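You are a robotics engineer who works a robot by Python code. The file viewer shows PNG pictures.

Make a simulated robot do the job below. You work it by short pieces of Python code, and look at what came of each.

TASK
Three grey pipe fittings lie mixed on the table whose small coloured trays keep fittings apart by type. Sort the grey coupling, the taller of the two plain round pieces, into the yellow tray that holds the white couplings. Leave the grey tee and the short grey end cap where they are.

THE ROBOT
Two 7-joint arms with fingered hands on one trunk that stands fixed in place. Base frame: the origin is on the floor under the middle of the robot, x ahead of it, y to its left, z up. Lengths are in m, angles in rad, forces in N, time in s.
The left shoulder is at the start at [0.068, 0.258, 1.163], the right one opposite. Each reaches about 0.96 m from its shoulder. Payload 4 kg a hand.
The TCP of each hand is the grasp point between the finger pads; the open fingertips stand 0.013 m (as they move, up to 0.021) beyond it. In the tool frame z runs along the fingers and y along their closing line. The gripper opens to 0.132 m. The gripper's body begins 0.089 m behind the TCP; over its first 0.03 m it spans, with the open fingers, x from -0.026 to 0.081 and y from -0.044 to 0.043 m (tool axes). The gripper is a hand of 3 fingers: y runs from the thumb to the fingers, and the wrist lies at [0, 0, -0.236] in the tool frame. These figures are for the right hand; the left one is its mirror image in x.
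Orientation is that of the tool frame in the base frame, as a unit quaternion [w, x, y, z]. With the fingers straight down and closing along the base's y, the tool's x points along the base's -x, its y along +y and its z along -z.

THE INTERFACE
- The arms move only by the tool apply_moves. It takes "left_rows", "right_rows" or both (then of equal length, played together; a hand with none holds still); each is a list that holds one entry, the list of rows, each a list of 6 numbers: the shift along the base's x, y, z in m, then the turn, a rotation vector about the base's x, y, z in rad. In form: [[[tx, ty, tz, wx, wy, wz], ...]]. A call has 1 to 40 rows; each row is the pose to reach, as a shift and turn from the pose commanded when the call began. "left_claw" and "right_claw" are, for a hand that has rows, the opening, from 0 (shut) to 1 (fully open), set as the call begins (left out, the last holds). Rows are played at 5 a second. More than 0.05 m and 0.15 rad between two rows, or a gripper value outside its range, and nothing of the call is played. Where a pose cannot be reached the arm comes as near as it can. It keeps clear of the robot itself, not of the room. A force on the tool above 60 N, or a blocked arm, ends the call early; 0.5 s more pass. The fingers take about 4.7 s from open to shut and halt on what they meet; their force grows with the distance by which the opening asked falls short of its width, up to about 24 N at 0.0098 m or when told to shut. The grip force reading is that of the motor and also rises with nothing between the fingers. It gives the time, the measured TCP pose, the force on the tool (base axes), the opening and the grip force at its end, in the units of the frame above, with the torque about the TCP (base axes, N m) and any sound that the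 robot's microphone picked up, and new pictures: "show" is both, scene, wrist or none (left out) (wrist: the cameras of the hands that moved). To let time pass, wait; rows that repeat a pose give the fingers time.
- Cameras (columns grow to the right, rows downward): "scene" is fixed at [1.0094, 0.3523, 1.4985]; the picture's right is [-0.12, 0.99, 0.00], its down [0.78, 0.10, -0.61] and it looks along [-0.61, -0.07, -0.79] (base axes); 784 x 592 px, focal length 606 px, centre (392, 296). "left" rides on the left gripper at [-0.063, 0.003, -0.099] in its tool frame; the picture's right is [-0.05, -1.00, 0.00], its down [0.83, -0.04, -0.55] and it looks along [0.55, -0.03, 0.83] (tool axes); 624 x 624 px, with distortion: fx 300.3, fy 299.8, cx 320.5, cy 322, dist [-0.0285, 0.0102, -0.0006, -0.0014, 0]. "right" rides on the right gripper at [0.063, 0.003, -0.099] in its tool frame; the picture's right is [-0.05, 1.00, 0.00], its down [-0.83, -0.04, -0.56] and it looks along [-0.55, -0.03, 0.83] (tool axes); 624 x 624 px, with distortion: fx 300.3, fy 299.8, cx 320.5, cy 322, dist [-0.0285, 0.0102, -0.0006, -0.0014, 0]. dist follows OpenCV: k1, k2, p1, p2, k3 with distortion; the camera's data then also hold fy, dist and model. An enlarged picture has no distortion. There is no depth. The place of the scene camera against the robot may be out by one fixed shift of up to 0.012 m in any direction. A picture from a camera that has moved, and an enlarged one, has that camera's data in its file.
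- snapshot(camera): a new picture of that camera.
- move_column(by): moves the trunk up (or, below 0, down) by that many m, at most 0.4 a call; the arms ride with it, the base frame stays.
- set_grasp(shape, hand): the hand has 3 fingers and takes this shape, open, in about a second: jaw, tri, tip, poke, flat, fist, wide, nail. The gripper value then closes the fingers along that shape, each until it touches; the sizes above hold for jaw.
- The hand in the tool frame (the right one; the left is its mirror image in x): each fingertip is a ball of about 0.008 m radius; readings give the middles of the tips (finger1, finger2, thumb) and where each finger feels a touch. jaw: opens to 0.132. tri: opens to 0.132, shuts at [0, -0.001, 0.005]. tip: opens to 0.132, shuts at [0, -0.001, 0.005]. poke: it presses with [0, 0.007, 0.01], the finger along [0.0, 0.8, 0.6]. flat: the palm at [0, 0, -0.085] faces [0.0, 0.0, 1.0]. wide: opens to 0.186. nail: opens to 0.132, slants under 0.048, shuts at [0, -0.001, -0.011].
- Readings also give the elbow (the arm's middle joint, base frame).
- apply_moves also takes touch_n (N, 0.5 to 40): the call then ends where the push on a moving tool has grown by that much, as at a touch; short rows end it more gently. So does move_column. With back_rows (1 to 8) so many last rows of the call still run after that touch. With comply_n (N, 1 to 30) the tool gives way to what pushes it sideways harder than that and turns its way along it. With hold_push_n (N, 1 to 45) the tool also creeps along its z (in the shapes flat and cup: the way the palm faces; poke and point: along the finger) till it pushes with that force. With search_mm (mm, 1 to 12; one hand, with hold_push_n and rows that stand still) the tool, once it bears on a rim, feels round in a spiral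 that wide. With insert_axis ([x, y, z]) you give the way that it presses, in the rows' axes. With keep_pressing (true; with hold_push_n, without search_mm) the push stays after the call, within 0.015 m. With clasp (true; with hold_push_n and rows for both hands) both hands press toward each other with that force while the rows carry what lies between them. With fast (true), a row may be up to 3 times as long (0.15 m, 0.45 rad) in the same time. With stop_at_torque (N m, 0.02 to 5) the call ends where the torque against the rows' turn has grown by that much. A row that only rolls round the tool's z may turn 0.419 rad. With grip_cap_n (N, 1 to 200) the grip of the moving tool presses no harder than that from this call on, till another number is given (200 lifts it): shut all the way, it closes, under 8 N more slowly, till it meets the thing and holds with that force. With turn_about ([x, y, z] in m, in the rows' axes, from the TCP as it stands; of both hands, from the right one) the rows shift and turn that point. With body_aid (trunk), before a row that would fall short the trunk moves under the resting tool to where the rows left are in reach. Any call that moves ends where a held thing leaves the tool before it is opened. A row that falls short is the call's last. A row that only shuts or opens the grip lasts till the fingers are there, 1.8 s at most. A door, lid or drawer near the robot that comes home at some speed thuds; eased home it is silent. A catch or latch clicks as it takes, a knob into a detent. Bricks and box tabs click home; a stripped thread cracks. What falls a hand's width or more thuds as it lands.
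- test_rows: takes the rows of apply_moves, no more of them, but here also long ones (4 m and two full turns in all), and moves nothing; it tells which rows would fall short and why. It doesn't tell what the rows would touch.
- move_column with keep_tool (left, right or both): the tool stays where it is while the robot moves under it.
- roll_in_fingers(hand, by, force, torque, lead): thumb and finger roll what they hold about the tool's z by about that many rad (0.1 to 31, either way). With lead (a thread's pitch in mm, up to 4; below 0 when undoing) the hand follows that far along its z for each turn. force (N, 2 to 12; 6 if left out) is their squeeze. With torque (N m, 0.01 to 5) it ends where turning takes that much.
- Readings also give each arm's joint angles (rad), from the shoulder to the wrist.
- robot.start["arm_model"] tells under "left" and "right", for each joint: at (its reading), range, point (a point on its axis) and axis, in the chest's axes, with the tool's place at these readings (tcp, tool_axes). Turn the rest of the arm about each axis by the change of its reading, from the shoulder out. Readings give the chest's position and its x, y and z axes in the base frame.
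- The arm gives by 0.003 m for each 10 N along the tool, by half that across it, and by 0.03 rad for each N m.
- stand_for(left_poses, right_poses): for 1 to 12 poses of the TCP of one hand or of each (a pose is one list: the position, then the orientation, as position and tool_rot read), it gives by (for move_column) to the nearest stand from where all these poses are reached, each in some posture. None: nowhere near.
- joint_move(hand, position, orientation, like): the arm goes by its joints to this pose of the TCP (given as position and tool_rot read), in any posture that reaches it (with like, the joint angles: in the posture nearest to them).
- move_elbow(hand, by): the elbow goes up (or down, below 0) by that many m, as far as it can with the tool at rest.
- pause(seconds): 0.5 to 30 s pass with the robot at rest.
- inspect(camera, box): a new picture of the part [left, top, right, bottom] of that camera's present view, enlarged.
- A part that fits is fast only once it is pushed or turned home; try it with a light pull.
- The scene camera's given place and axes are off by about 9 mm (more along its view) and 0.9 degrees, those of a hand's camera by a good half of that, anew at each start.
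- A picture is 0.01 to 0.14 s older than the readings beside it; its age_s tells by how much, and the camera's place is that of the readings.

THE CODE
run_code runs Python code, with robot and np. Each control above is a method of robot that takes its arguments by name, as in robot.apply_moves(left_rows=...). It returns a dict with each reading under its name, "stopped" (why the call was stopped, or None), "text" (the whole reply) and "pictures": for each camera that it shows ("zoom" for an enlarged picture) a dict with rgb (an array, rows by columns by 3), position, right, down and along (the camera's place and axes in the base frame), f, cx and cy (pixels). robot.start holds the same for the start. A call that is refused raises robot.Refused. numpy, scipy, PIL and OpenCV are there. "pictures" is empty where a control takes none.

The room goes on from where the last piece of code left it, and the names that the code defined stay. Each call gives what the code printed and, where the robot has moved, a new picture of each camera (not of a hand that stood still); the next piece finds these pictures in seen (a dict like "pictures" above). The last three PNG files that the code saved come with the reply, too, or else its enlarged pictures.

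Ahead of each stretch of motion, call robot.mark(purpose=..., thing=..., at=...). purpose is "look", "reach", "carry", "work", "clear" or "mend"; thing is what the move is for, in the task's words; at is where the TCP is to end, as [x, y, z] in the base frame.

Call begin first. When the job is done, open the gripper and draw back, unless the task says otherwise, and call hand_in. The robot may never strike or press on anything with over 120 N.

Request:
begin()

```text
The code runs in /workdir/runs/start0.
t: 0.0
left_position: [0.3841, 0.4058, 1.0334]
left_tool_rot: [-0.001, -0.001, 1.0, -0.001]
left_force: [-0.4, 0.6, -0.5]
left_ft_torque: [-0.01, 0.0, 0.02]
left_width: 0.1319
left_grip_force: 0.0
left_shape: jaw
left_fingertips: [[-0.0122, 0.074, 0.0051], [0.0124, 0.0738, 0.005], [0.0, -0.0751, 0.0044]]
left_joint angles: [0.625, 1.911, -0.312, 2.105, -1.23, 1.546, -1.168]
left_elbow: [0.0486, 0.5809, 1.2696]
right_position: [0.5579, 0.0957, 1.0813]
right_tool_rot: [-0.001, 0.0, 1.0, -0.002]
right_force: [1.1, 0.3, -0.4]
right_ft_torque: [0.03, -0.01, 0.01]
right_width: 0.1318
right_grip_force: 0.1
right_shape: jaw
right_fingertips: [[0.0121, 0.0748, 0.005], [-0.012, 0.0744, 0.0056], [-0.0003, -0.0753, 0.0037]]
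right_joint angles: [1.73, 0.003, -1.141, 1.45, 1.494, -1.991, -0.145]
right_elbow: [0.4065, -0.2304, 1.1703]
trunk travel left (down, up): [-0.199, 0.262]
chest position: [0.0328, 0.0024, 1.1693]
chest axes: [[0.9838, 0.0, -0.1795], [-0.0004, 1.0, -0.0022], [0.1795, 0.0023, 0.9837]]
at 0 s; pictures: scene, right, left
```

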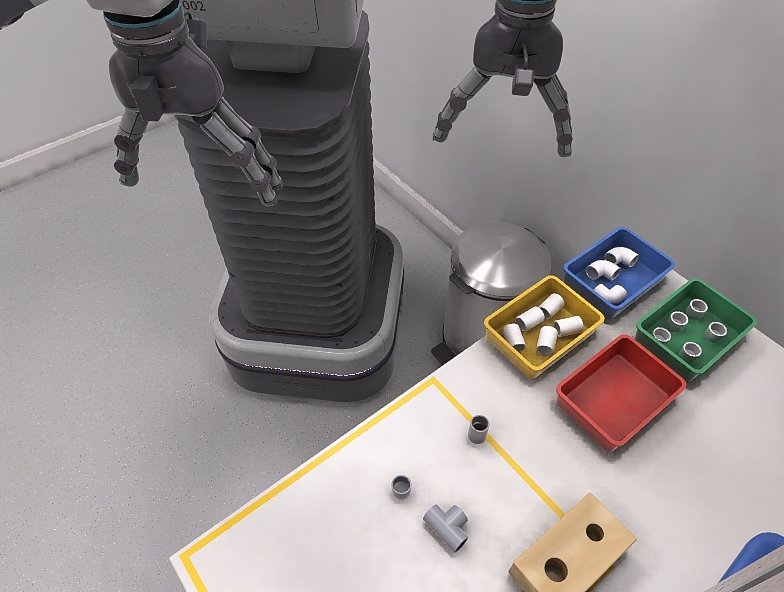

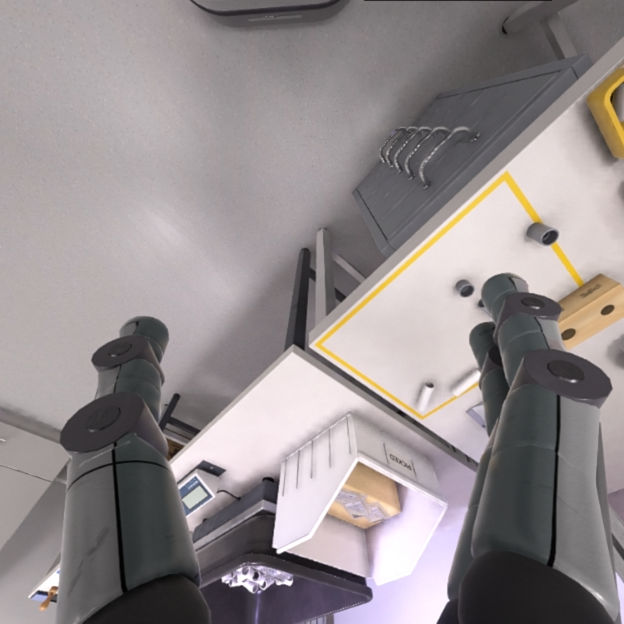

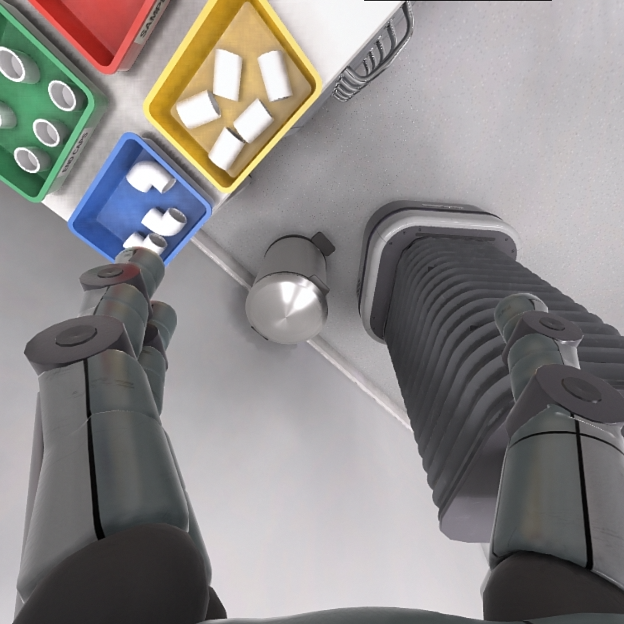

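```python
import cv2, json
from PIL import Image
S=robot.start
print(S.keys())
for k,p in S['pictures'].items():
    print(k,{a:(b if a!='rgb' else b.shape) for a,b in p.items()})
print(S['arm_model'])
z1=robot.inspect(camera='scene',box=[370,390,520,570])
z2=robot.inspect(camera='scene',box=[470,260,620,390])
z3=robot.inspect(camera='right',box=[440,190,580,330])
for z in (z1,z2,z3):
    p=z['pictures']['zoom'];print({a:(b if a!='rgb' else b.shape) for a,b in p.items()})
```

```text
dict_keys(['stopped', 'text', 't', 'left_position', 'left_tool_rot', 'left_force', 'left_ft_torque', 'left_width', 'left_grip_force', 'left_shape', 'left_fingertips', 'left_joint angles', 'left_elbow', 'right_position', 'right_tool_rot', 'right_force', 'right_ft_torque', 'right_width', 'right_grip_force', 'right_shape', 'right_fingertips', 'right_joint angles', 'right_elbow', 'trunk travel left (down, up)', 'chest position', 'chest axes', 'pictures', 'arm_model'])
scene {'position': array([1.0094, 0.3523, 1.4985]), 'right': array([-0.1221,  0.9925,  0.    ]), 'down': array([ 0.7841,  0.0965, -0.6131]), 'along': array([-0.6085, -0.0749, -0.79  ]), 'f': 605.5, 'cx': 392.0, 'cy': 296.0, 'age_s': 0.02, 'rgb': (592, 784, 3)}
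right {'position': array([0.4958, 0.0982, 1.1787]), 'right': array([ 0.0499,  0.9988, -0.0019]), 'down': array([ 0.8305, -0.0404,  0.5556]), 'along': array([ 0.5548, -0.0293, -0.8315]), 'f': 300.3, 'cx': 320.5, 'cy': 322.0, 'fy': 299.8, 'dist': array([-0.0285,  0.0102, -0.0006, -0.0014,  0.    ]), 'model': 'radial', 'age_s': 0.027, 'rgb': (624, 624, 3)}
left {'position': array([0.4462, 0.4087, 1.1316]), 'right': array([ 0.0521, -0.9986,  0.0034]), 'down': array([-0.8298, -0.0414,  0.5565]), 'along': array([-0.5556, -0.0318, -0.8309]), 'f': 300.3, 'cx': 320.5, 'cy': 322.0, 'fy': 299.8, 'dist': array([-0.0285,  0.0102, -0.0006, -0.0014,  0.    ]), 'model': 'radial', 'age_s': 0.019, 'rgb': (624, 624, 3)}
{'left': {'at': [0.625, 1.91096, -0.31276, 2.10469, -1.23046, 1.54584, -1.16797], 'range': [[-1.15192, 2.96706], [-0.40143, 2.56563], [-2.56563, 2.56563], [0.03491, 2.51327], [-2.86234, 2.86234], [-2.00713, 2.00713], [-3.00197, 3.00197]], 'point': [[0.0354, 0.182, 0.0007], [0.0354, 0.2556, 0.0009], [0.0153, 0.3516, 0.0286], [-0.0018, 0.5787, 0.1035], [0.1163, 0.5593, 0.133], [0.3215, 0.4003, 0.164], [0.3315, 0.4005, 0.1099]], 'axis': [[0.0004, -1.0, -0.0022], [0.8087, -0.001, 0.5882], [0.1966, -0.942, -0.2719], [0.2787, 0.3196, -0.9057], [-0.9093, 0.3913, -0.1417], [0.3844, 0.9202, 0.0744], [-0.1821, -0.0034, 0.9833]], 'slides': [False, False, False, False, False, False, False], 'tcp': [0.3646, 0.4011, -0.0684], 'tool_axes': [[-0.9833, -0.0006, -0.1821], [-0.0012, 1.0, 0.0032], [0.1821, 0.0034, -0.9833]]}, 'right': {'at': [1.72927, 0.00384, -1.14197, 1.45072, 1.49365, -1.99229, -0.14539], 'range': [[-1.15192, 2.96706], [-0.40143, 2.56563], [-2.56563, 2.56563], [0.03491, 2.51327], [-2.86234, 2.86234], [-2.00713, 2.00713], [-3.00197, 3.00197]], 'point': [[0.0355, -0.1872, -0.0001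], [0.0356, -0.2608, -0.0002], [0.1361, -0.2612, 0.0162], [0.3687, -0.2334, 0.0676], [0.4063, -0.1295, 0.1223], [0.4835, 0.0893, 0.2427], [0.4935, 0.0895, 0.1886]], 'axis': [[0.0004, -1.0, -0.0022], [0.1616, 0.0022, -0.9869], [0.9869, -0.0038, 0.1616], [-0.1483, -0.4178, 0.8964], [0.0545, 0.9016, 0.4292], [0.973, -0.1444, 0.1798], [0.1822, 0.0034, -0.9833]], 'slides': [False, False, False, False, False, False, False], 'tcp': [0.5266, 0.0901, 0.0103], 'tool_axes': [[-0.9833, -0.0004, -0.1822], [-0.001, 1.0, 0.0032], [0.1822, 0.0034, -0.9833]]}}
{'position': array([1.0094, 0.3523, 1.4985]), 'right': array([-0.1221,  0.9925,  0.    ]), 'down': array([ 0.7841,  0.0965, -0.6131]), 'along': array([-0.6085, -0.0749, -0.79  ]), 'f': 1991.5, 'cx': 217.7, 'cy': -309.2, 'age_s': 0.02, 'rgb': (592, 784, 3)}
{'position': array([1.0094, 0.3523, 1.4985]), 'right': array([-0.1221,  0.9925,  0.    ]), 'down': array([ 0.7841,  0.0965, -0.6131]), 'along': array([-0.6085, -0.0749, -0.79  ]), 'f': 2757.5, 'cx': -304.7, 'cy': 163.9, 'age_s': 0.02, 'rgb': (592, 784, 3)}
{'position': array([0.4958, 0.0982, 1.1787]), 'right': array([ 0.0499,  0.9988, -0.0019]), 'down': array([ 0.8305, -0.0404,  0.5556]), 'along': array([ 0.5548, -0.0293, -0.8315]), 'f': 1292.0, 'cx': -517.4, 'cy': 583.9, 'age_s': 0.027, 'rgb': (624, 624, 3)}
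at 0 s; pictures: 002_zoom.png, 003_zoom.png, 004_zoom.png
```

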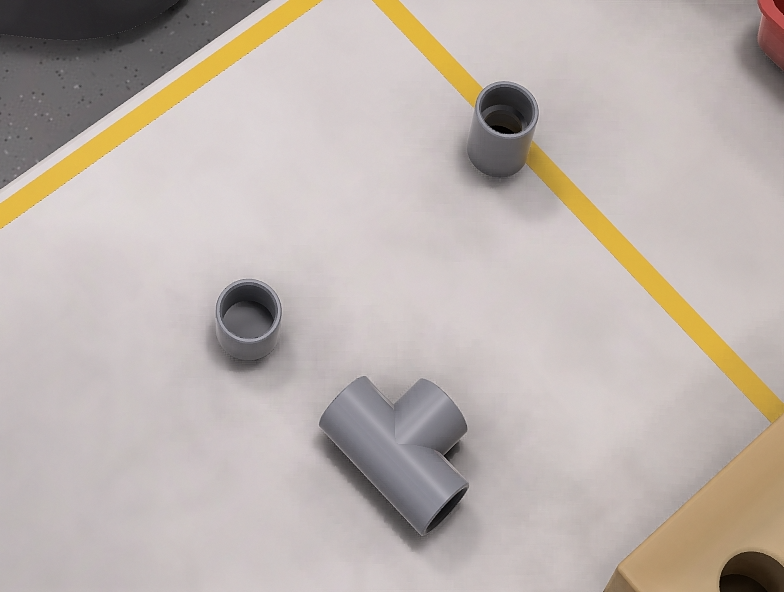

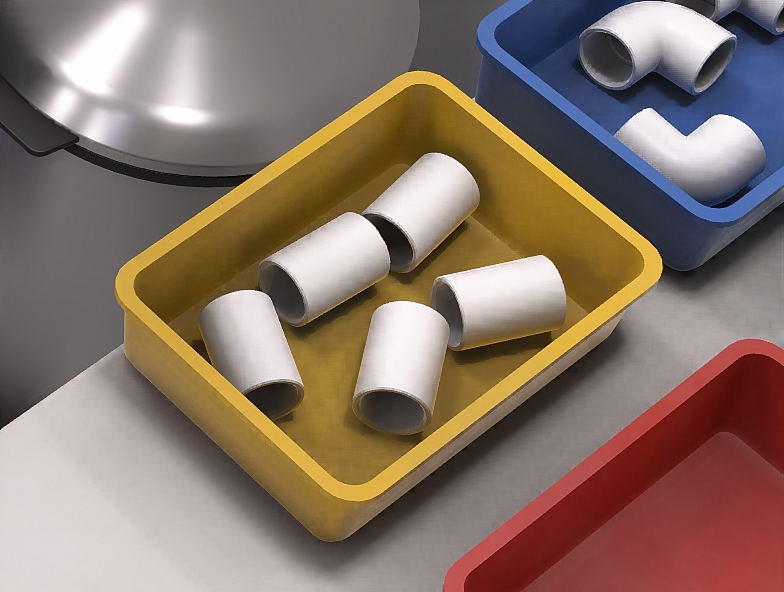

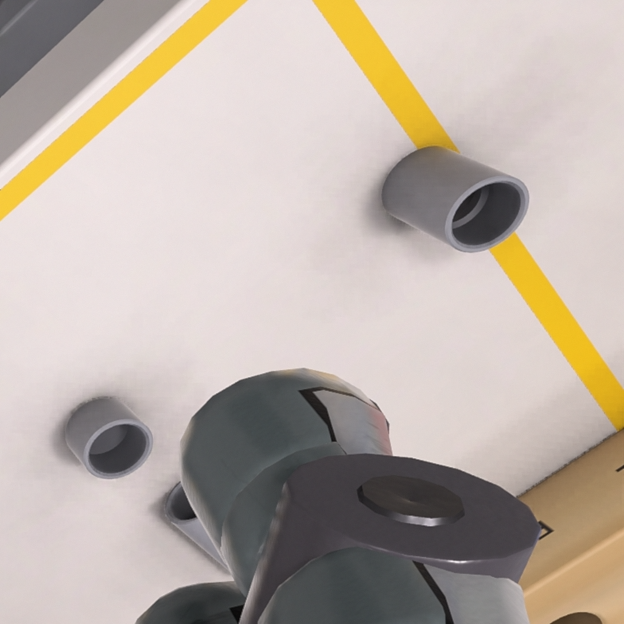

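```python
def ray(p,u,v):
    if 'dist' in p and p.get('dist') is not None:
        K=np.array([[p['f'],0,p['cx']],[0,p['fy'],p['cy']],[0,0,1]])
        x,y=cv2.undistortPoints(np.array([[[u,v]]],float),K,np.array(p['dist'],float))[0,0]
    else:
        x=(u-p['cx'])/p['f'];y=(v-p['cy'])/p['f']
    d=x*np.array(p['right'])+y*np.array(p['down'])+np.array(p['along'])
    return np.array(p['position']),d/np.linalg.norm(d)
def tri(*rs):
    A=np.zeros((3,3));b=np.zeros(3)
    for o,d in rs:
        M=np.eye(3)-np.outer(d,d);A+=M;b+=M@o
    X=np.linalg.solve(A,b)
    return X.round(4),[round(float(np.linalg.norm(np.cross(X-o,d))),4) for o,d in rs]
def onz(r,z):
    o,d=r;return (o+d*(z-o[2])/d[2]).round(4)
def proj(p,X):
    d=np.array(X)-p['position'];x=d@p['right']/(d@p['along']);y=d@p['down']/(d@p['along'])
    if p.get('dist') is not None:
        k1,k2,p1,p2,k3=p['dist'];r2=x*x+y*y;c=1+k1*r2+k2*r2*r2
        x,y=x*c+2*p1*x*y+p2*(r2+2*x*x),y*c+p1*(r2+2*y*y)+2*p2*x*y
    return np.array([p['cx']+p['f']*x,p['cy']+p.get('fy',p['f'])*y])
Z1,Z2,Z3=[z['pictures']['zoom'] for z in (z1,z2,z3)]
PS,PR,PL=[S['pictures'][k] for k in ('scene','right','left')]
print('coupling top',tri(ray(Z1,506.5,109),ray(Z3,487.5,213.5)))
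print('cap top',tri(ray(Z1,249,309.5),ray(Z3,117.5,448.5)))
print('tape corner',tri(ray(PS,434,379),ray(PR,506,175)))
print('tape corner2',tri(ray(PS,184,556),ray(PR,314,345)))
print('table corner',tri(ray(PS,170,557),ray(PR,308,347)))
z4=robot.inspect(camera='left',box=[130,0,340,210]);Z4=z4['pictures']['zoom']
z5=robot.inspect(camera='scene',box=[440,395,520,465]);Z5=z5['pictures']['zoom']
z6=robot.inspect(camera='right',box=[484,50,624,190]);Z6=z6['pictures']['zoom']
```

```text
coupling top (array([0.643 , 0.4206, 0.7628]), [0.0042, 0.0042])
cap top (array([0.7314, 0.3265, 0.7494]), [0.004, 0.004])
tape corner (array([0.5636, 0.3547, 0.7271]), [0.0051, 0.0051])
tape corner2 (array([0.8432, 0.0733, 0.7312]), [0.0061, 0.0061])
table corner (array([0.8464, 0.06  , 0.7336]), [0.0041, 0.0041])
at 0 s; pictures: 005_zoom.png, 006_zoom.png, 007_zoom.png
```

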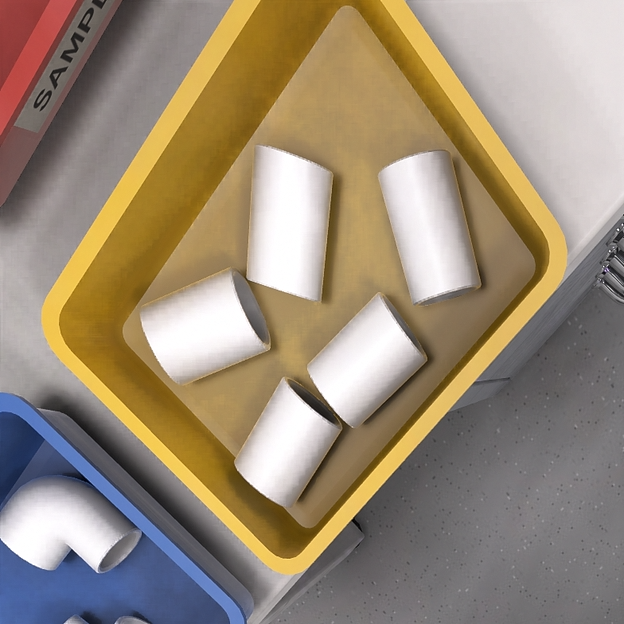

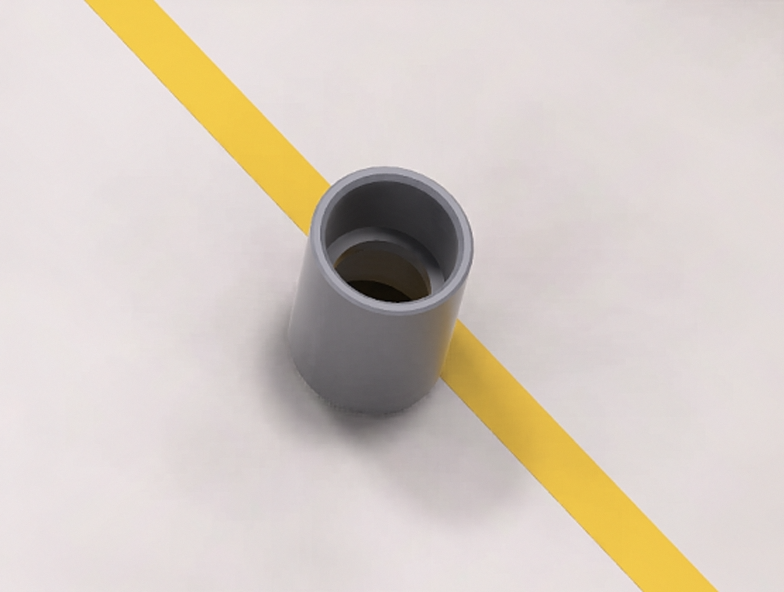

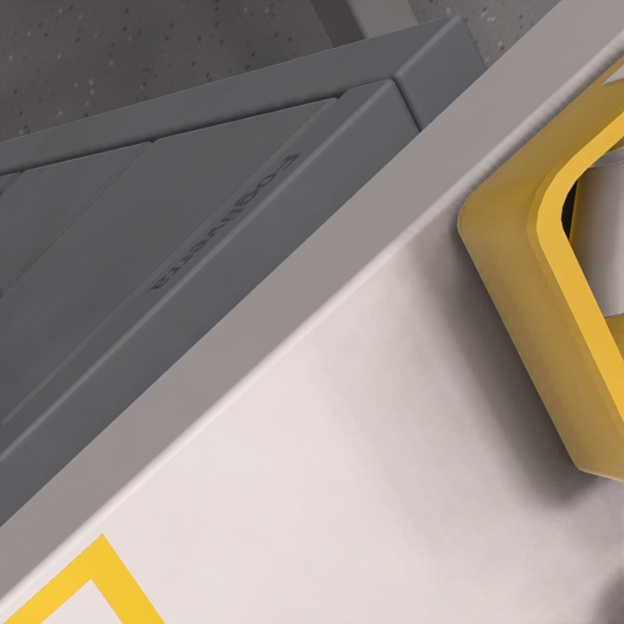

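```python
print('rim L',tri(ray(Z2,124,286),ray(Z4,558,255)), tri(ray(Z2,124,286),ray(Z6,548,217)),tri(ray(Z4,558,255),ray(Z6,548,217)))
print('rim T',tri(ray(Z2,418,77),ray(Z4,283,566)))
print('rim R',tri(ray(Z2,653,263),ray(Z4,52,325)))
for zz in (0.76,0.77,0.78):
    print(zz,[onz(ray(Z2,*q),zz) for q in [(124,286),(418,77),(653,263),(350,493)]])
# white couplings' top centres
pairs=[((250,345),(430,225)),((325,260),(368,360)),((425,205),(288,445)),((500,297),(205,325)),((402,355),(290,222))]
for a,b in pairs: print(tri(ray(Z2,*a),ray(Z4,*b)))
for zz in (0.72,0.73):
    print('floor',zz,[onz(ray(Z4,*q),zz) for q in [(348,5),(537,268),(308,530),(123,332)]])
# coupling dims
for zt in (0.763,0.77,0.775):
    c=onz(ray(Z5,391,239),zt);print(c,np.linalg.norm(onz(ray(Z5,310,239),zt)-onz(ray(Z5,473,239),zt)))
    for h in (0.04,0.045,0.05):
        print(h,proj(Z5,c+[0.014,0,-h]))
```

```text
rim L (array([0.478 , 0.4187, 0.7673]), [0.0085, 0.0085]) (array([0.4838, 0.4237, 0.7671]), [0.0051, 0.0051]) (array([0.4817, 0.411 , 0.7754]), [0.0055, 0.0055])
rim T (array([0.3747, 0.5205, 0.761 ]), [0.006, 0.006])
rim R (array([0.4482, 0.5922, 0.7619]), [0.0077, 0.0077])
0.76 [array([0.4737, 0.4279, 0.76  ]), array([0.372 , 0.5269, 0.76  ]), array([0.4431, 0.6008, 0.76  ]), array([0.544 , 0.4997, 0.76  ])]
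0.77 [array([0.4809, 0.4269, 0.77  ]), array([0.3806, 0.5245, 0.77  ]), array([0.4507, 0.5975, 0.77  ]), array([0.5504, 0.4977, 0.77  ])]
0.78 [array([0.4882, 0.4259, 0.78  ]), array([0.3892, 0.5221, 0.78  ]), array([0.4584, 0.5941, 0.78  ]), array([0.5567, 0.4957, 0.78  ])]
(array([0.4847, 0.4624, 0.749 ]), [0.0081, 0.0081])
(array([0.4451, 0.4875, 0.7453]), [0.0087, 0.0087])
(array([0.4152, 0.5221, 0.7409]), [0.0093, 0.0093])
(array([0.4518, 0.5465, 0.7413]), [0.0082, 0.0082])
(array([0.4827, 0.5112, 0.7472]), [0.0089, 0.0089])
floor 0.72 [array([0.5419, 0.4829, 0.72  ]), array([0.4768, 0.4181, 0.72  ]), array([0.3827, 0.5134, 0.72  ]), array([0.4489, 0.5769, 0.72  ])]
floor 0.73 [array([0.5396, 0.4811, 0.73  ]), array([0.476 , 0.4179, 0.73  ]), array([0.3842, 0.5108, 0.73  ]), array([0.4489, 0.5728, 0.73  ])]
[0.6401 0.4239 0.763 ] 0.025489213404889514
0.04 [359.50148379 429.93527412]
0.045 [356.1039597  442.85820126]
0.05 [352.73871974 455.65833155]
[0.6436 0.4232 0.77  ] 0.025290709756746656
0.04 [359.09439543 431.61489603]
0.045 [355.66730643 444.64964503]
0.05 [352.27308321 457.5593908 ]
[0.6461 0.4227 0.775 ] 0.025092229873010467
0.04 [358.79893902 432.83393129]
0.045 [355.35041675 445.94973843]
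0.05 [351.9351854  458.93892981]
at 0 s; pictures: none, as the robot has not moved
```

```python
def topview(p,z,xr,yr,s=4000):
    xs=np.arange(xr[0],xr[1],1/s);ys=np.arange(yr[0],yr[1],1/s)
    X,Y=np.meshgrid(xs,ys,indexing='ij')
    D=np.stack([X,Y,np.full_like(X,z)],-1)-p['position']
    w=D@p['along'];x=D@p['right']/w;y=D@p['down']/w
    if p.get('dist') is not None:
        k1,k2,p1,p2,k3=p['dist'];r2=x*x+y*y;c=1+k1*r2+k2*r2*r2
        x,y=x*c+2*p1*x*y+p2*(r2+2*x*x),y*c+p1*(r2+2*y*y)+2*p2*x*y
    im=cv2.remap(p['rgb'],(p['cx']+p['f']*x).astype('f4'),(p['cy']+p.get('fy',p['f'])*y).astype('f4'),cv2.INTER_CUBIC).copy()
    for gx in np.arange(np.ceil(xr[0]/.02)*.02,xr[1],.02):
        r=int((gx-xr[0])*s);cv2.line(im,(0,r),(im.shape[1],r),(0,200,255),1);cv2.putText(im,'%.2f'%gx,(2,r-2),0,.45,(255,0,0),1)
    for gy in np.arange(np.ceil(yr[0]/.02)*.02,yr[1],.02):
        c=int((gy-yr[0])*s);cv2.line(im,(c,0),(c,im.shape[0]),(0,200,255),1);cv2.putText(im,'%.2f'%gy,(c+2,12),0,.45,(255,0,0),1)
    return im
Image.fromarray(topview(Z4,0.742,(0.36,0.58),(0.39,0.61))).save('tv1.png')
Image.fromarray(topview(Z4,0.768,(0.36,0.58),(0.39,0.61))).save('tv2.png')
from scipy.spatial.transform import Rotation as Rot
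P0=np.array(S['left_position'])
for yaw in (0,-0.4,0.4,-0.8,0.8,1.57,-1.57):
    rows=[list(np.array(q)-P0)+[0,0,yaw] for q in [(0.643,0.42,0.86),(0.643,0.42,0.755),(0.643,0.42,0.84),(0.515,0.483,0.84),(0.515,0.483,0.76)]]
    print(yaw,robot.test_rows(left_rows=[rows])['text'])
```

```text
0 every row is in reach
left fingertips at the last pose, as now bent (base frame): [[0.525, 0.556, 0.756], [0.501, 0.556, 0.756], [0.513, 0.407, 0.757]]
-0.4 every row is in reach
left fingertips at the last pose, as now bent (base frame): [[0.553, 0.546, 0.756], [0.531, 0.555, 0.756], [0.484, 0.413, 0.757]]
0.4 every row is in reach
left fingertips at the last pose, as now bent (base frame): [[0.495, 0.555, 0.756], [0.473, 0.546, 0.756], [0.542, 0.413, 0.757]]
-0.8 every row is in reach
left fingertips at the last pose, as now bent (base frame): [[0.575, 0.525, 0.756], [0.558, 0.542, 0.756], [0.459, 0.43, 0.757]]
0.8 every row is in reach
left fingertips at the last pose, as now bent (base frame): [[0.468, 0.542, 0.756], [0.452, 0.525, 0.756], [0.567, 0.43, 0.757]]
1.57 every row is in reach
left fingertips at the last pose, as now bent (base frame): [[0.439, 0.494, 0.756], [0.439, 0.47, 0.756], [0.588, 0.482, 0.757]]
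-1.57 every row is in reach
left fingertips at the last pose, as now bent (base frame): [[0.587, 0.47, 0.756], [0.587, 0.494, 0.756], [0.438, 0.482, 0.757]]
at 0 s; pictures: scene, tv1.png, tv2.png
```

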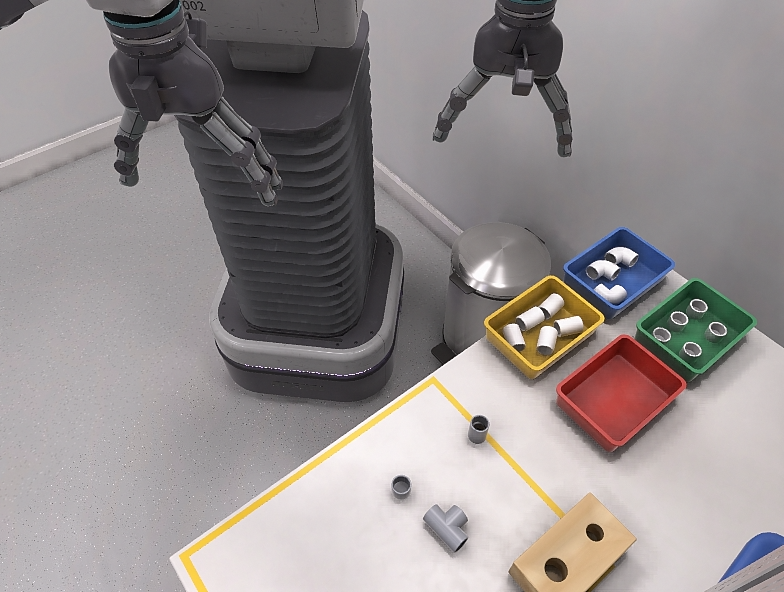

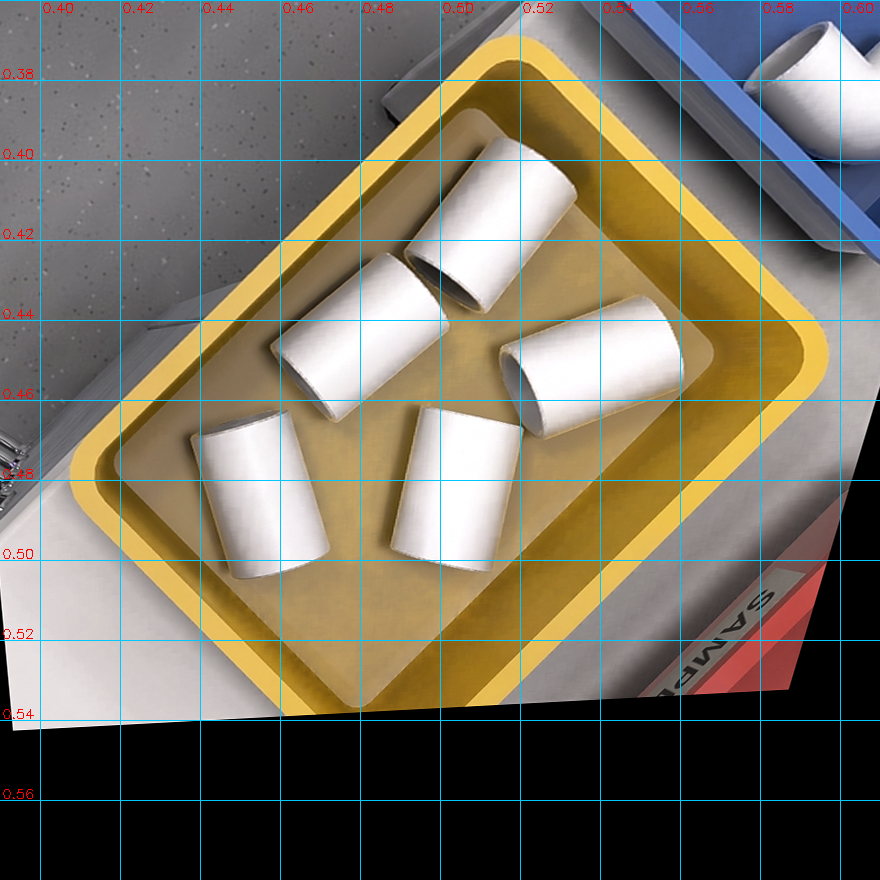

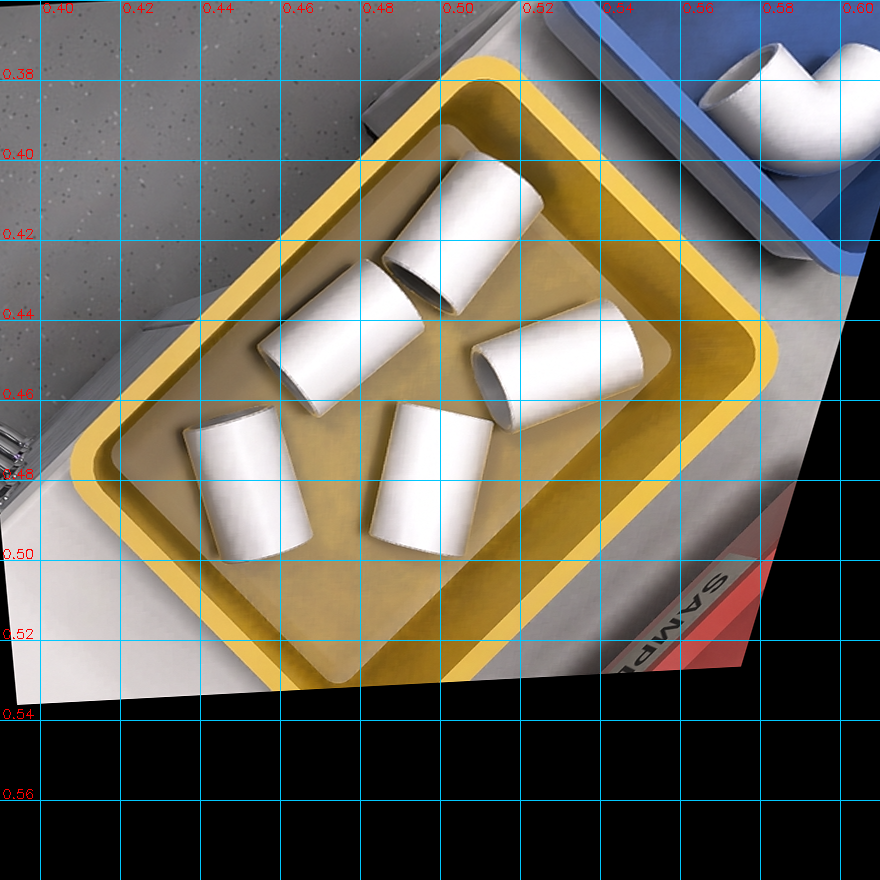

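```python
print('wall base',[onz(ray(PS,*q),0.0) for q in [(376,175),(447,243)]],[onz(ray(PL,*q),0.0) for q in [(200,235),(408,420)]])
print('table edge',[onz(ray(PS,*q),0.727) for q in [(675,271),(783,346)]])
def Rq(q): return Rot.from_quat([q[1],q[2],q[3],q[0]])
def qR(R):
    q=R.as_quat();return [q[3],q[0],q[1],q[2]]
Rdown=Rq([0,0,1,0])
Rg=Rot.from_rotvec([0,0,np.pi/2])*Rdown
R0=Rq(S['left_tool_rot'])
w=(Rg*R0.inv()).as_rotvec()
H=np.array([0.643,0.417,0.825])
def ease(t): return t*t*(3-2*t)
def bez(pts,t):
    pts=[np.array(p,float) for p in pts]
    while len(pts)>1: pts=[a+(b-a)*t for a,b in zip(pts[:-1],pts[1:])]
    return pts[0]
n=18
rows=[list(bez([P0,[0.63,0.417,0.97],H],ease((i+1)/n))-P0)+list(w*ease((i+1)/n)) for i in range(n)]
d=np.diff(np.vstack([np.zeros(6),rows]),axis=0);print(np.linalg.norm(d[:,:3],axis=1).max(),np.linalg.norm(d[:,3:],axis=1).max())
print(robot.test_rows(left_rows=[rows])['text'])
```

```text
wall base [array([-0.7012,  0.082 ,  0.    ]), array([-0.3912,  0.3662,  0.    ])] [array([0.0653, 0.8441, 0.    ]), array([-0.977 , -0.1836,  0.    ])]
table edge [array([0.3052, 0.7407, 0.727 ]), array([0.438 , 0.8791, 0.727 ])]
0.030313040103740065 0.13019519760398204
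every row is in reach
left fingertips at the last pose, as now bent (base frame): [[0.567, 0.428, 0.821], [0.567, 0.404, 0.821], [0.716, 0.416, 0.821]]
at 0 s; pictures: scene
```

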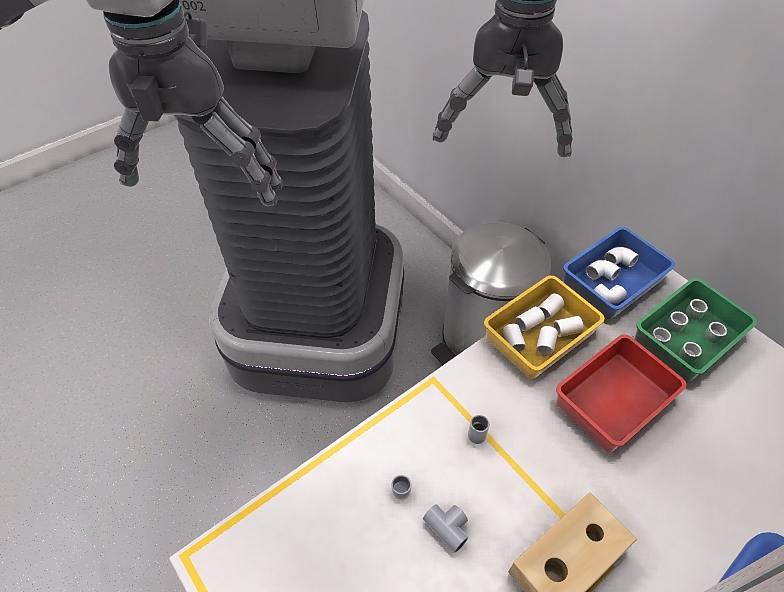

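```python
H=np.array([0.643,0.417,0.812])
rows=[list(bez([P0,[0.63,0.417,0.97],H],ease((i+1)/n))-P0)+list(w*ease((i+1)/n)) for i in range(n)]
robot.mark(purpose='reach',thing='grey coupling',at=[0.643,0.417,0.761])
r1=robot.apply_moves(left_rows=[rows],left_claw=0.40,show='both')
print(r1['text'])
```

```text
t: 4.6
left_position: [0.6421, 0.4158, 0.8125]
left_tool_rot: [0.0, -0.706, 0.709, 0.0]
left_force: [-0.3, 0.5, 0.6]
left_ft_torque: [0.01, -0.02, 0.03]
left_width: 0.0522
left_grip_force: 0.1
left_shape: jaw
left_fingertips: [[-0.012, 0.0339, 0.0053], [0.0116, 0.034, 0.0057], [0.0002, -0.0361, 0.0045]]
left_joint angles: [-0.927, 2.47, 0.305, 1.223, -0.737, 0.922, 0.009]
left_elbow: [0.3252, 0.4617, 1.2597]
right_position: [0.5581, 0.0954, 1.0814]
right_tool_rot: [-0.001, 0.0, 1.0, -0.002]
right_force: [0.3, -0.4, 0.1]
right_ft_torque: [0.01, 0.01, -0.02]
right_width: 0.1318
right_grip_force: 0.0
right_shape: jaw
right_fingertips: [[0.0121, 0.0748, 0.005], [-0.012, 0.0744, 0.0056], [-0.0003, -0.0753, 0.0037]]
right_joint angles: [1.73, 0.003, -1.141, 1.454, 1.496, -1.995, -0.141]
right_elbow: [0.4065, -0.2304, 1.1703]
left joints allow a turn about the tool's z of: [3.142, -2.967]
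trunk travel left (down, up): [-0.199, 0.262]
chest position: [0.0352, 0.0022, 1.1684]
chest axes: [[0.9835, -0.0004, -0.1808], [0.0, 1.0, -0.0019], [0.1808, 0.0019, 0.9835]]
at 5 s; pictures: scene, left
```

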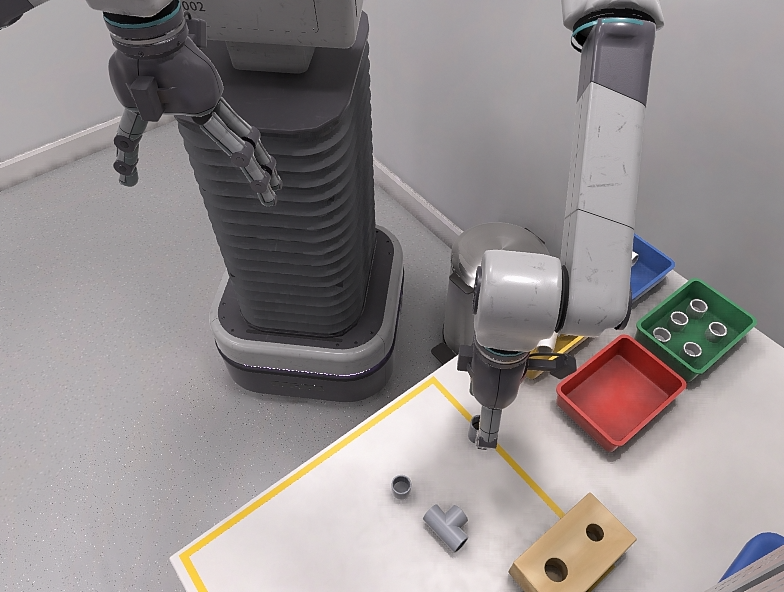

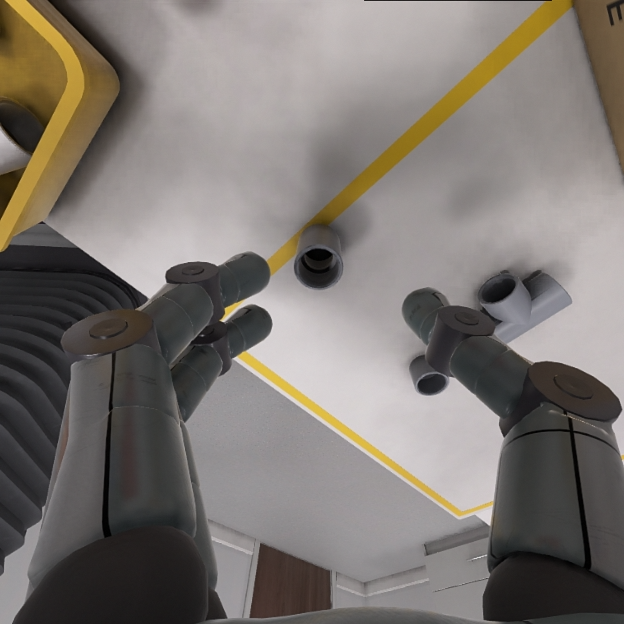

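```python
L1=r1['pictures']['left'];print({a:b for a,b in L1.items() if a!='rgb'})
Z7=robot.inspect(camera='left',box=[265,205,375,315])['pictures']['zoom']
Z8=robot.inspect(camera='left',box=[150,230,300,380])['pictures']['zoom']
Z9=robot.inspect(camera='left',box=[384,230,624,470])['pictures']['zoom']
def tips(r): return np.array(r['left_position'])+Rq(r['left_tool_rot']).apply(np.array(r['left_fingertips']))
for t in tips(r1): print(t,proj(L1,t),proj(Z8,t),proj(Z9,t))
```

```text
{'position': array([0.639 , 0.4793, 0.912 ]), 'right': array([ 0.9988,  0.0497, -0.0015]), 'down': array([ 0.0422, -0.8297,  0.5566]), 'along': array([ 0.0266, -0.556 , -0.8308]), 'f': 300.3, 'cx': 320.5, 'cy': 322.0, 'fy': 299.8, 'dist': array([-0.0285,  0.0102, -0.0006, -0.0014,  0.    ]), 'model': 'radial', 'age_s': 0.036}
[0.60825119 0.42794364 0.8072    ] [234.01986386 277.62218575] [351.17469325 198.9233297 ] [-378.78784728  126.6392977 ]
[0.60805112 0.40434427 0.8068    ] [239.8407764  327.42744714] [375.34595202 404.77686226] [-364.00371277  252.54777201]
[0.67819883 0.41544693 0.808     ] [408.43908437 314.07671858] [1071.45245023  349.56790754] [ 61.7636086  218.77970804]
at 5 s; pictures: 020_zoom.png, 021_zoom.png, 022_zoom.png
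```

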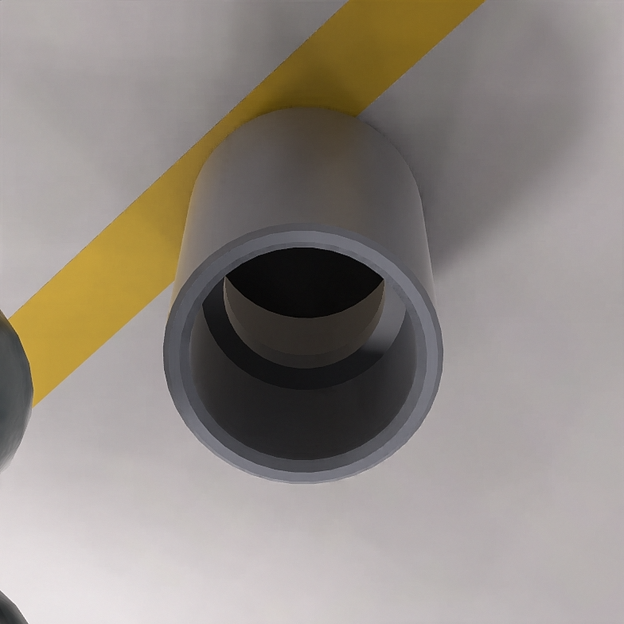

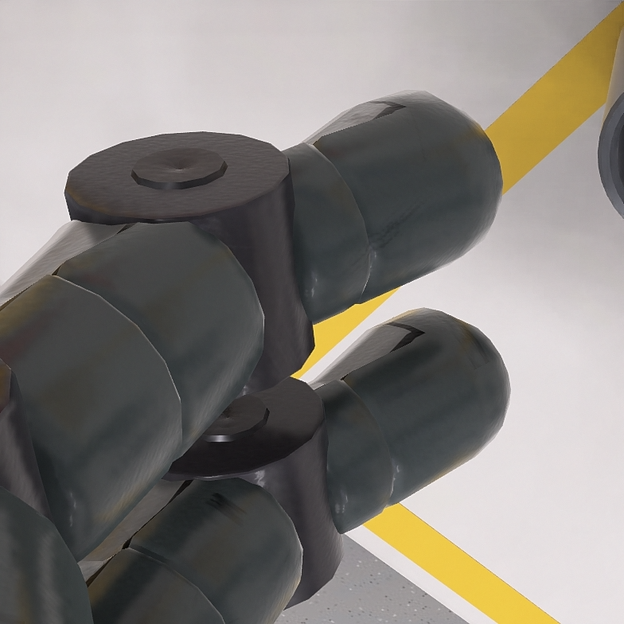

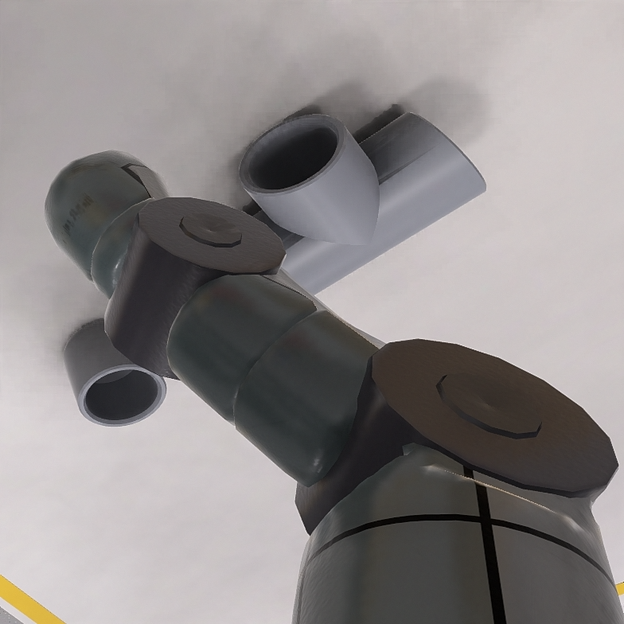

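```python
Z10=robot.inspect(camera='left',box=[380,275,510,405])['pictures']['zoom']
Z11=robot.inspect(camera='left',box=[410,460,520,570])['pictures']['zoom']
Z12=robot.inspect(camera='left',box=[0,0,260,260])['pictures']['zoom']
```

```text
at 5 s; pictures: 023_zoom.png, 024_zoom.png, 025_zoom.png
```

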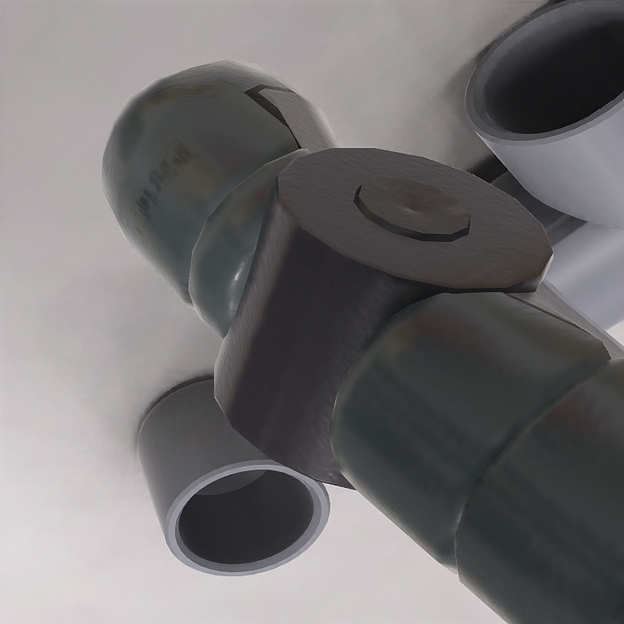

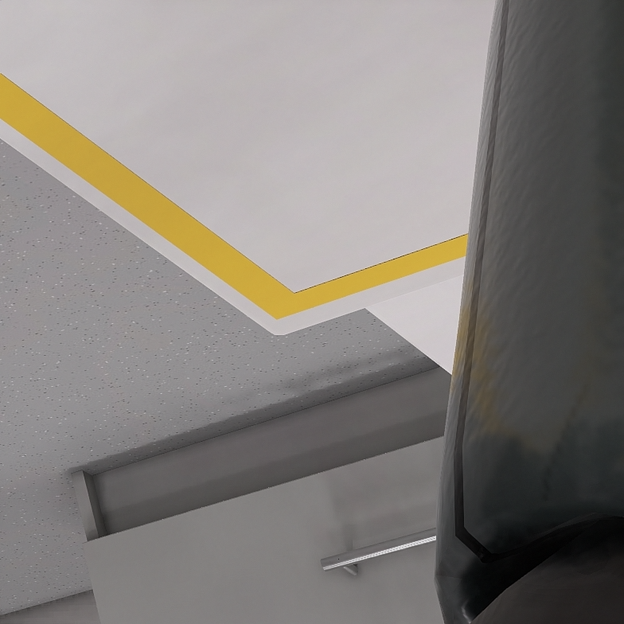

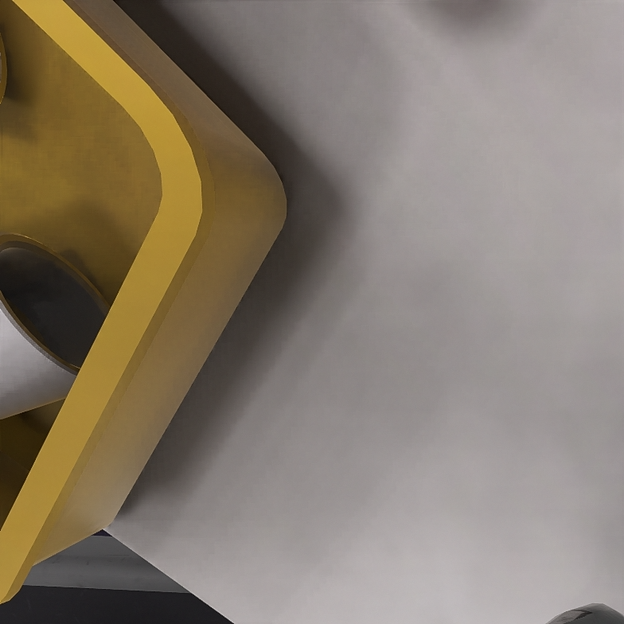

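```python
Z13=robot.inspect(camera='scene',box=[400,360,532,460])['pictures']['zoom']
Z14=robot.inspect(camera='scene',box=[130,492,262,592])['pictures']['zoom']
Z15=robot.inspect(camera='scene',box=[100,90,300,240])['pictures']['zoom']
```

```text
at 5 s; pictures: 026_zoom.png, 027_zoom.png, 028_zoom.png
```

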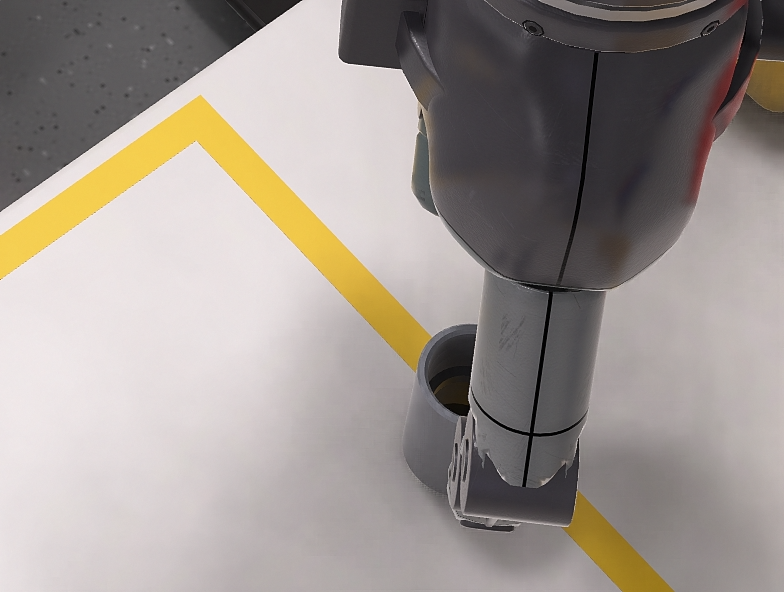

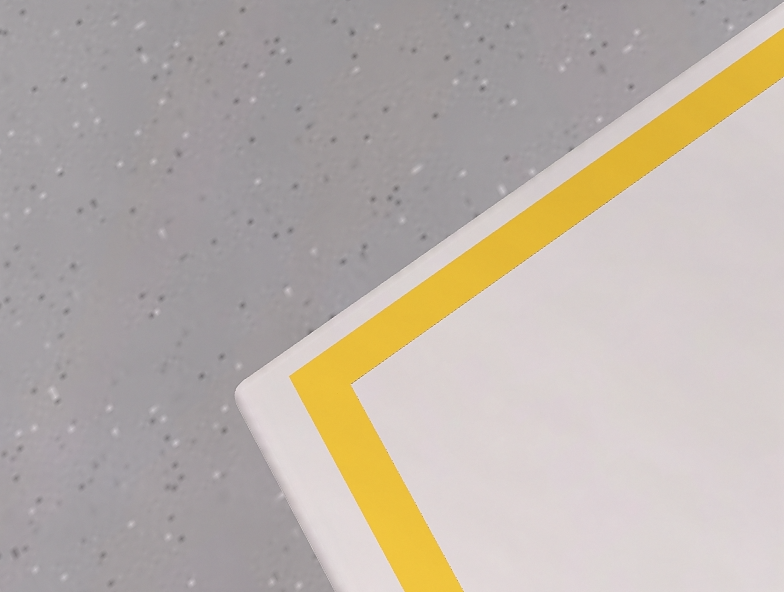

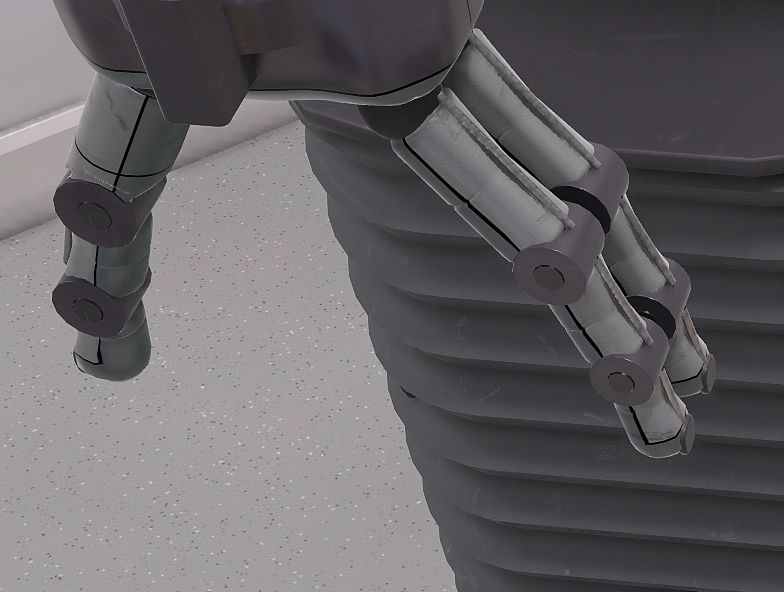

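```python
Z16=robot.inspect(camera='right',box=[270,290,380,400])['pictures']['zoom']
Z17=robot.inspect(camera='right',box=[440,160,640-16,344])['pictures']['zoom']
def crop(p,box,s):
    return cv2.resize(p['rgb'][box[1]:box[3],box[0]:box[2]],None,fx=s,fy=s,interpolation=cv2.INTER_CUBIC)
Z18=robot.inspect(camera='right',box=[90,290,200,400])['pictures']['zoom']
```

```text
at 5 s; pictures: 029_zoom.png, 030_zoom.png, 031_zoom.png
```

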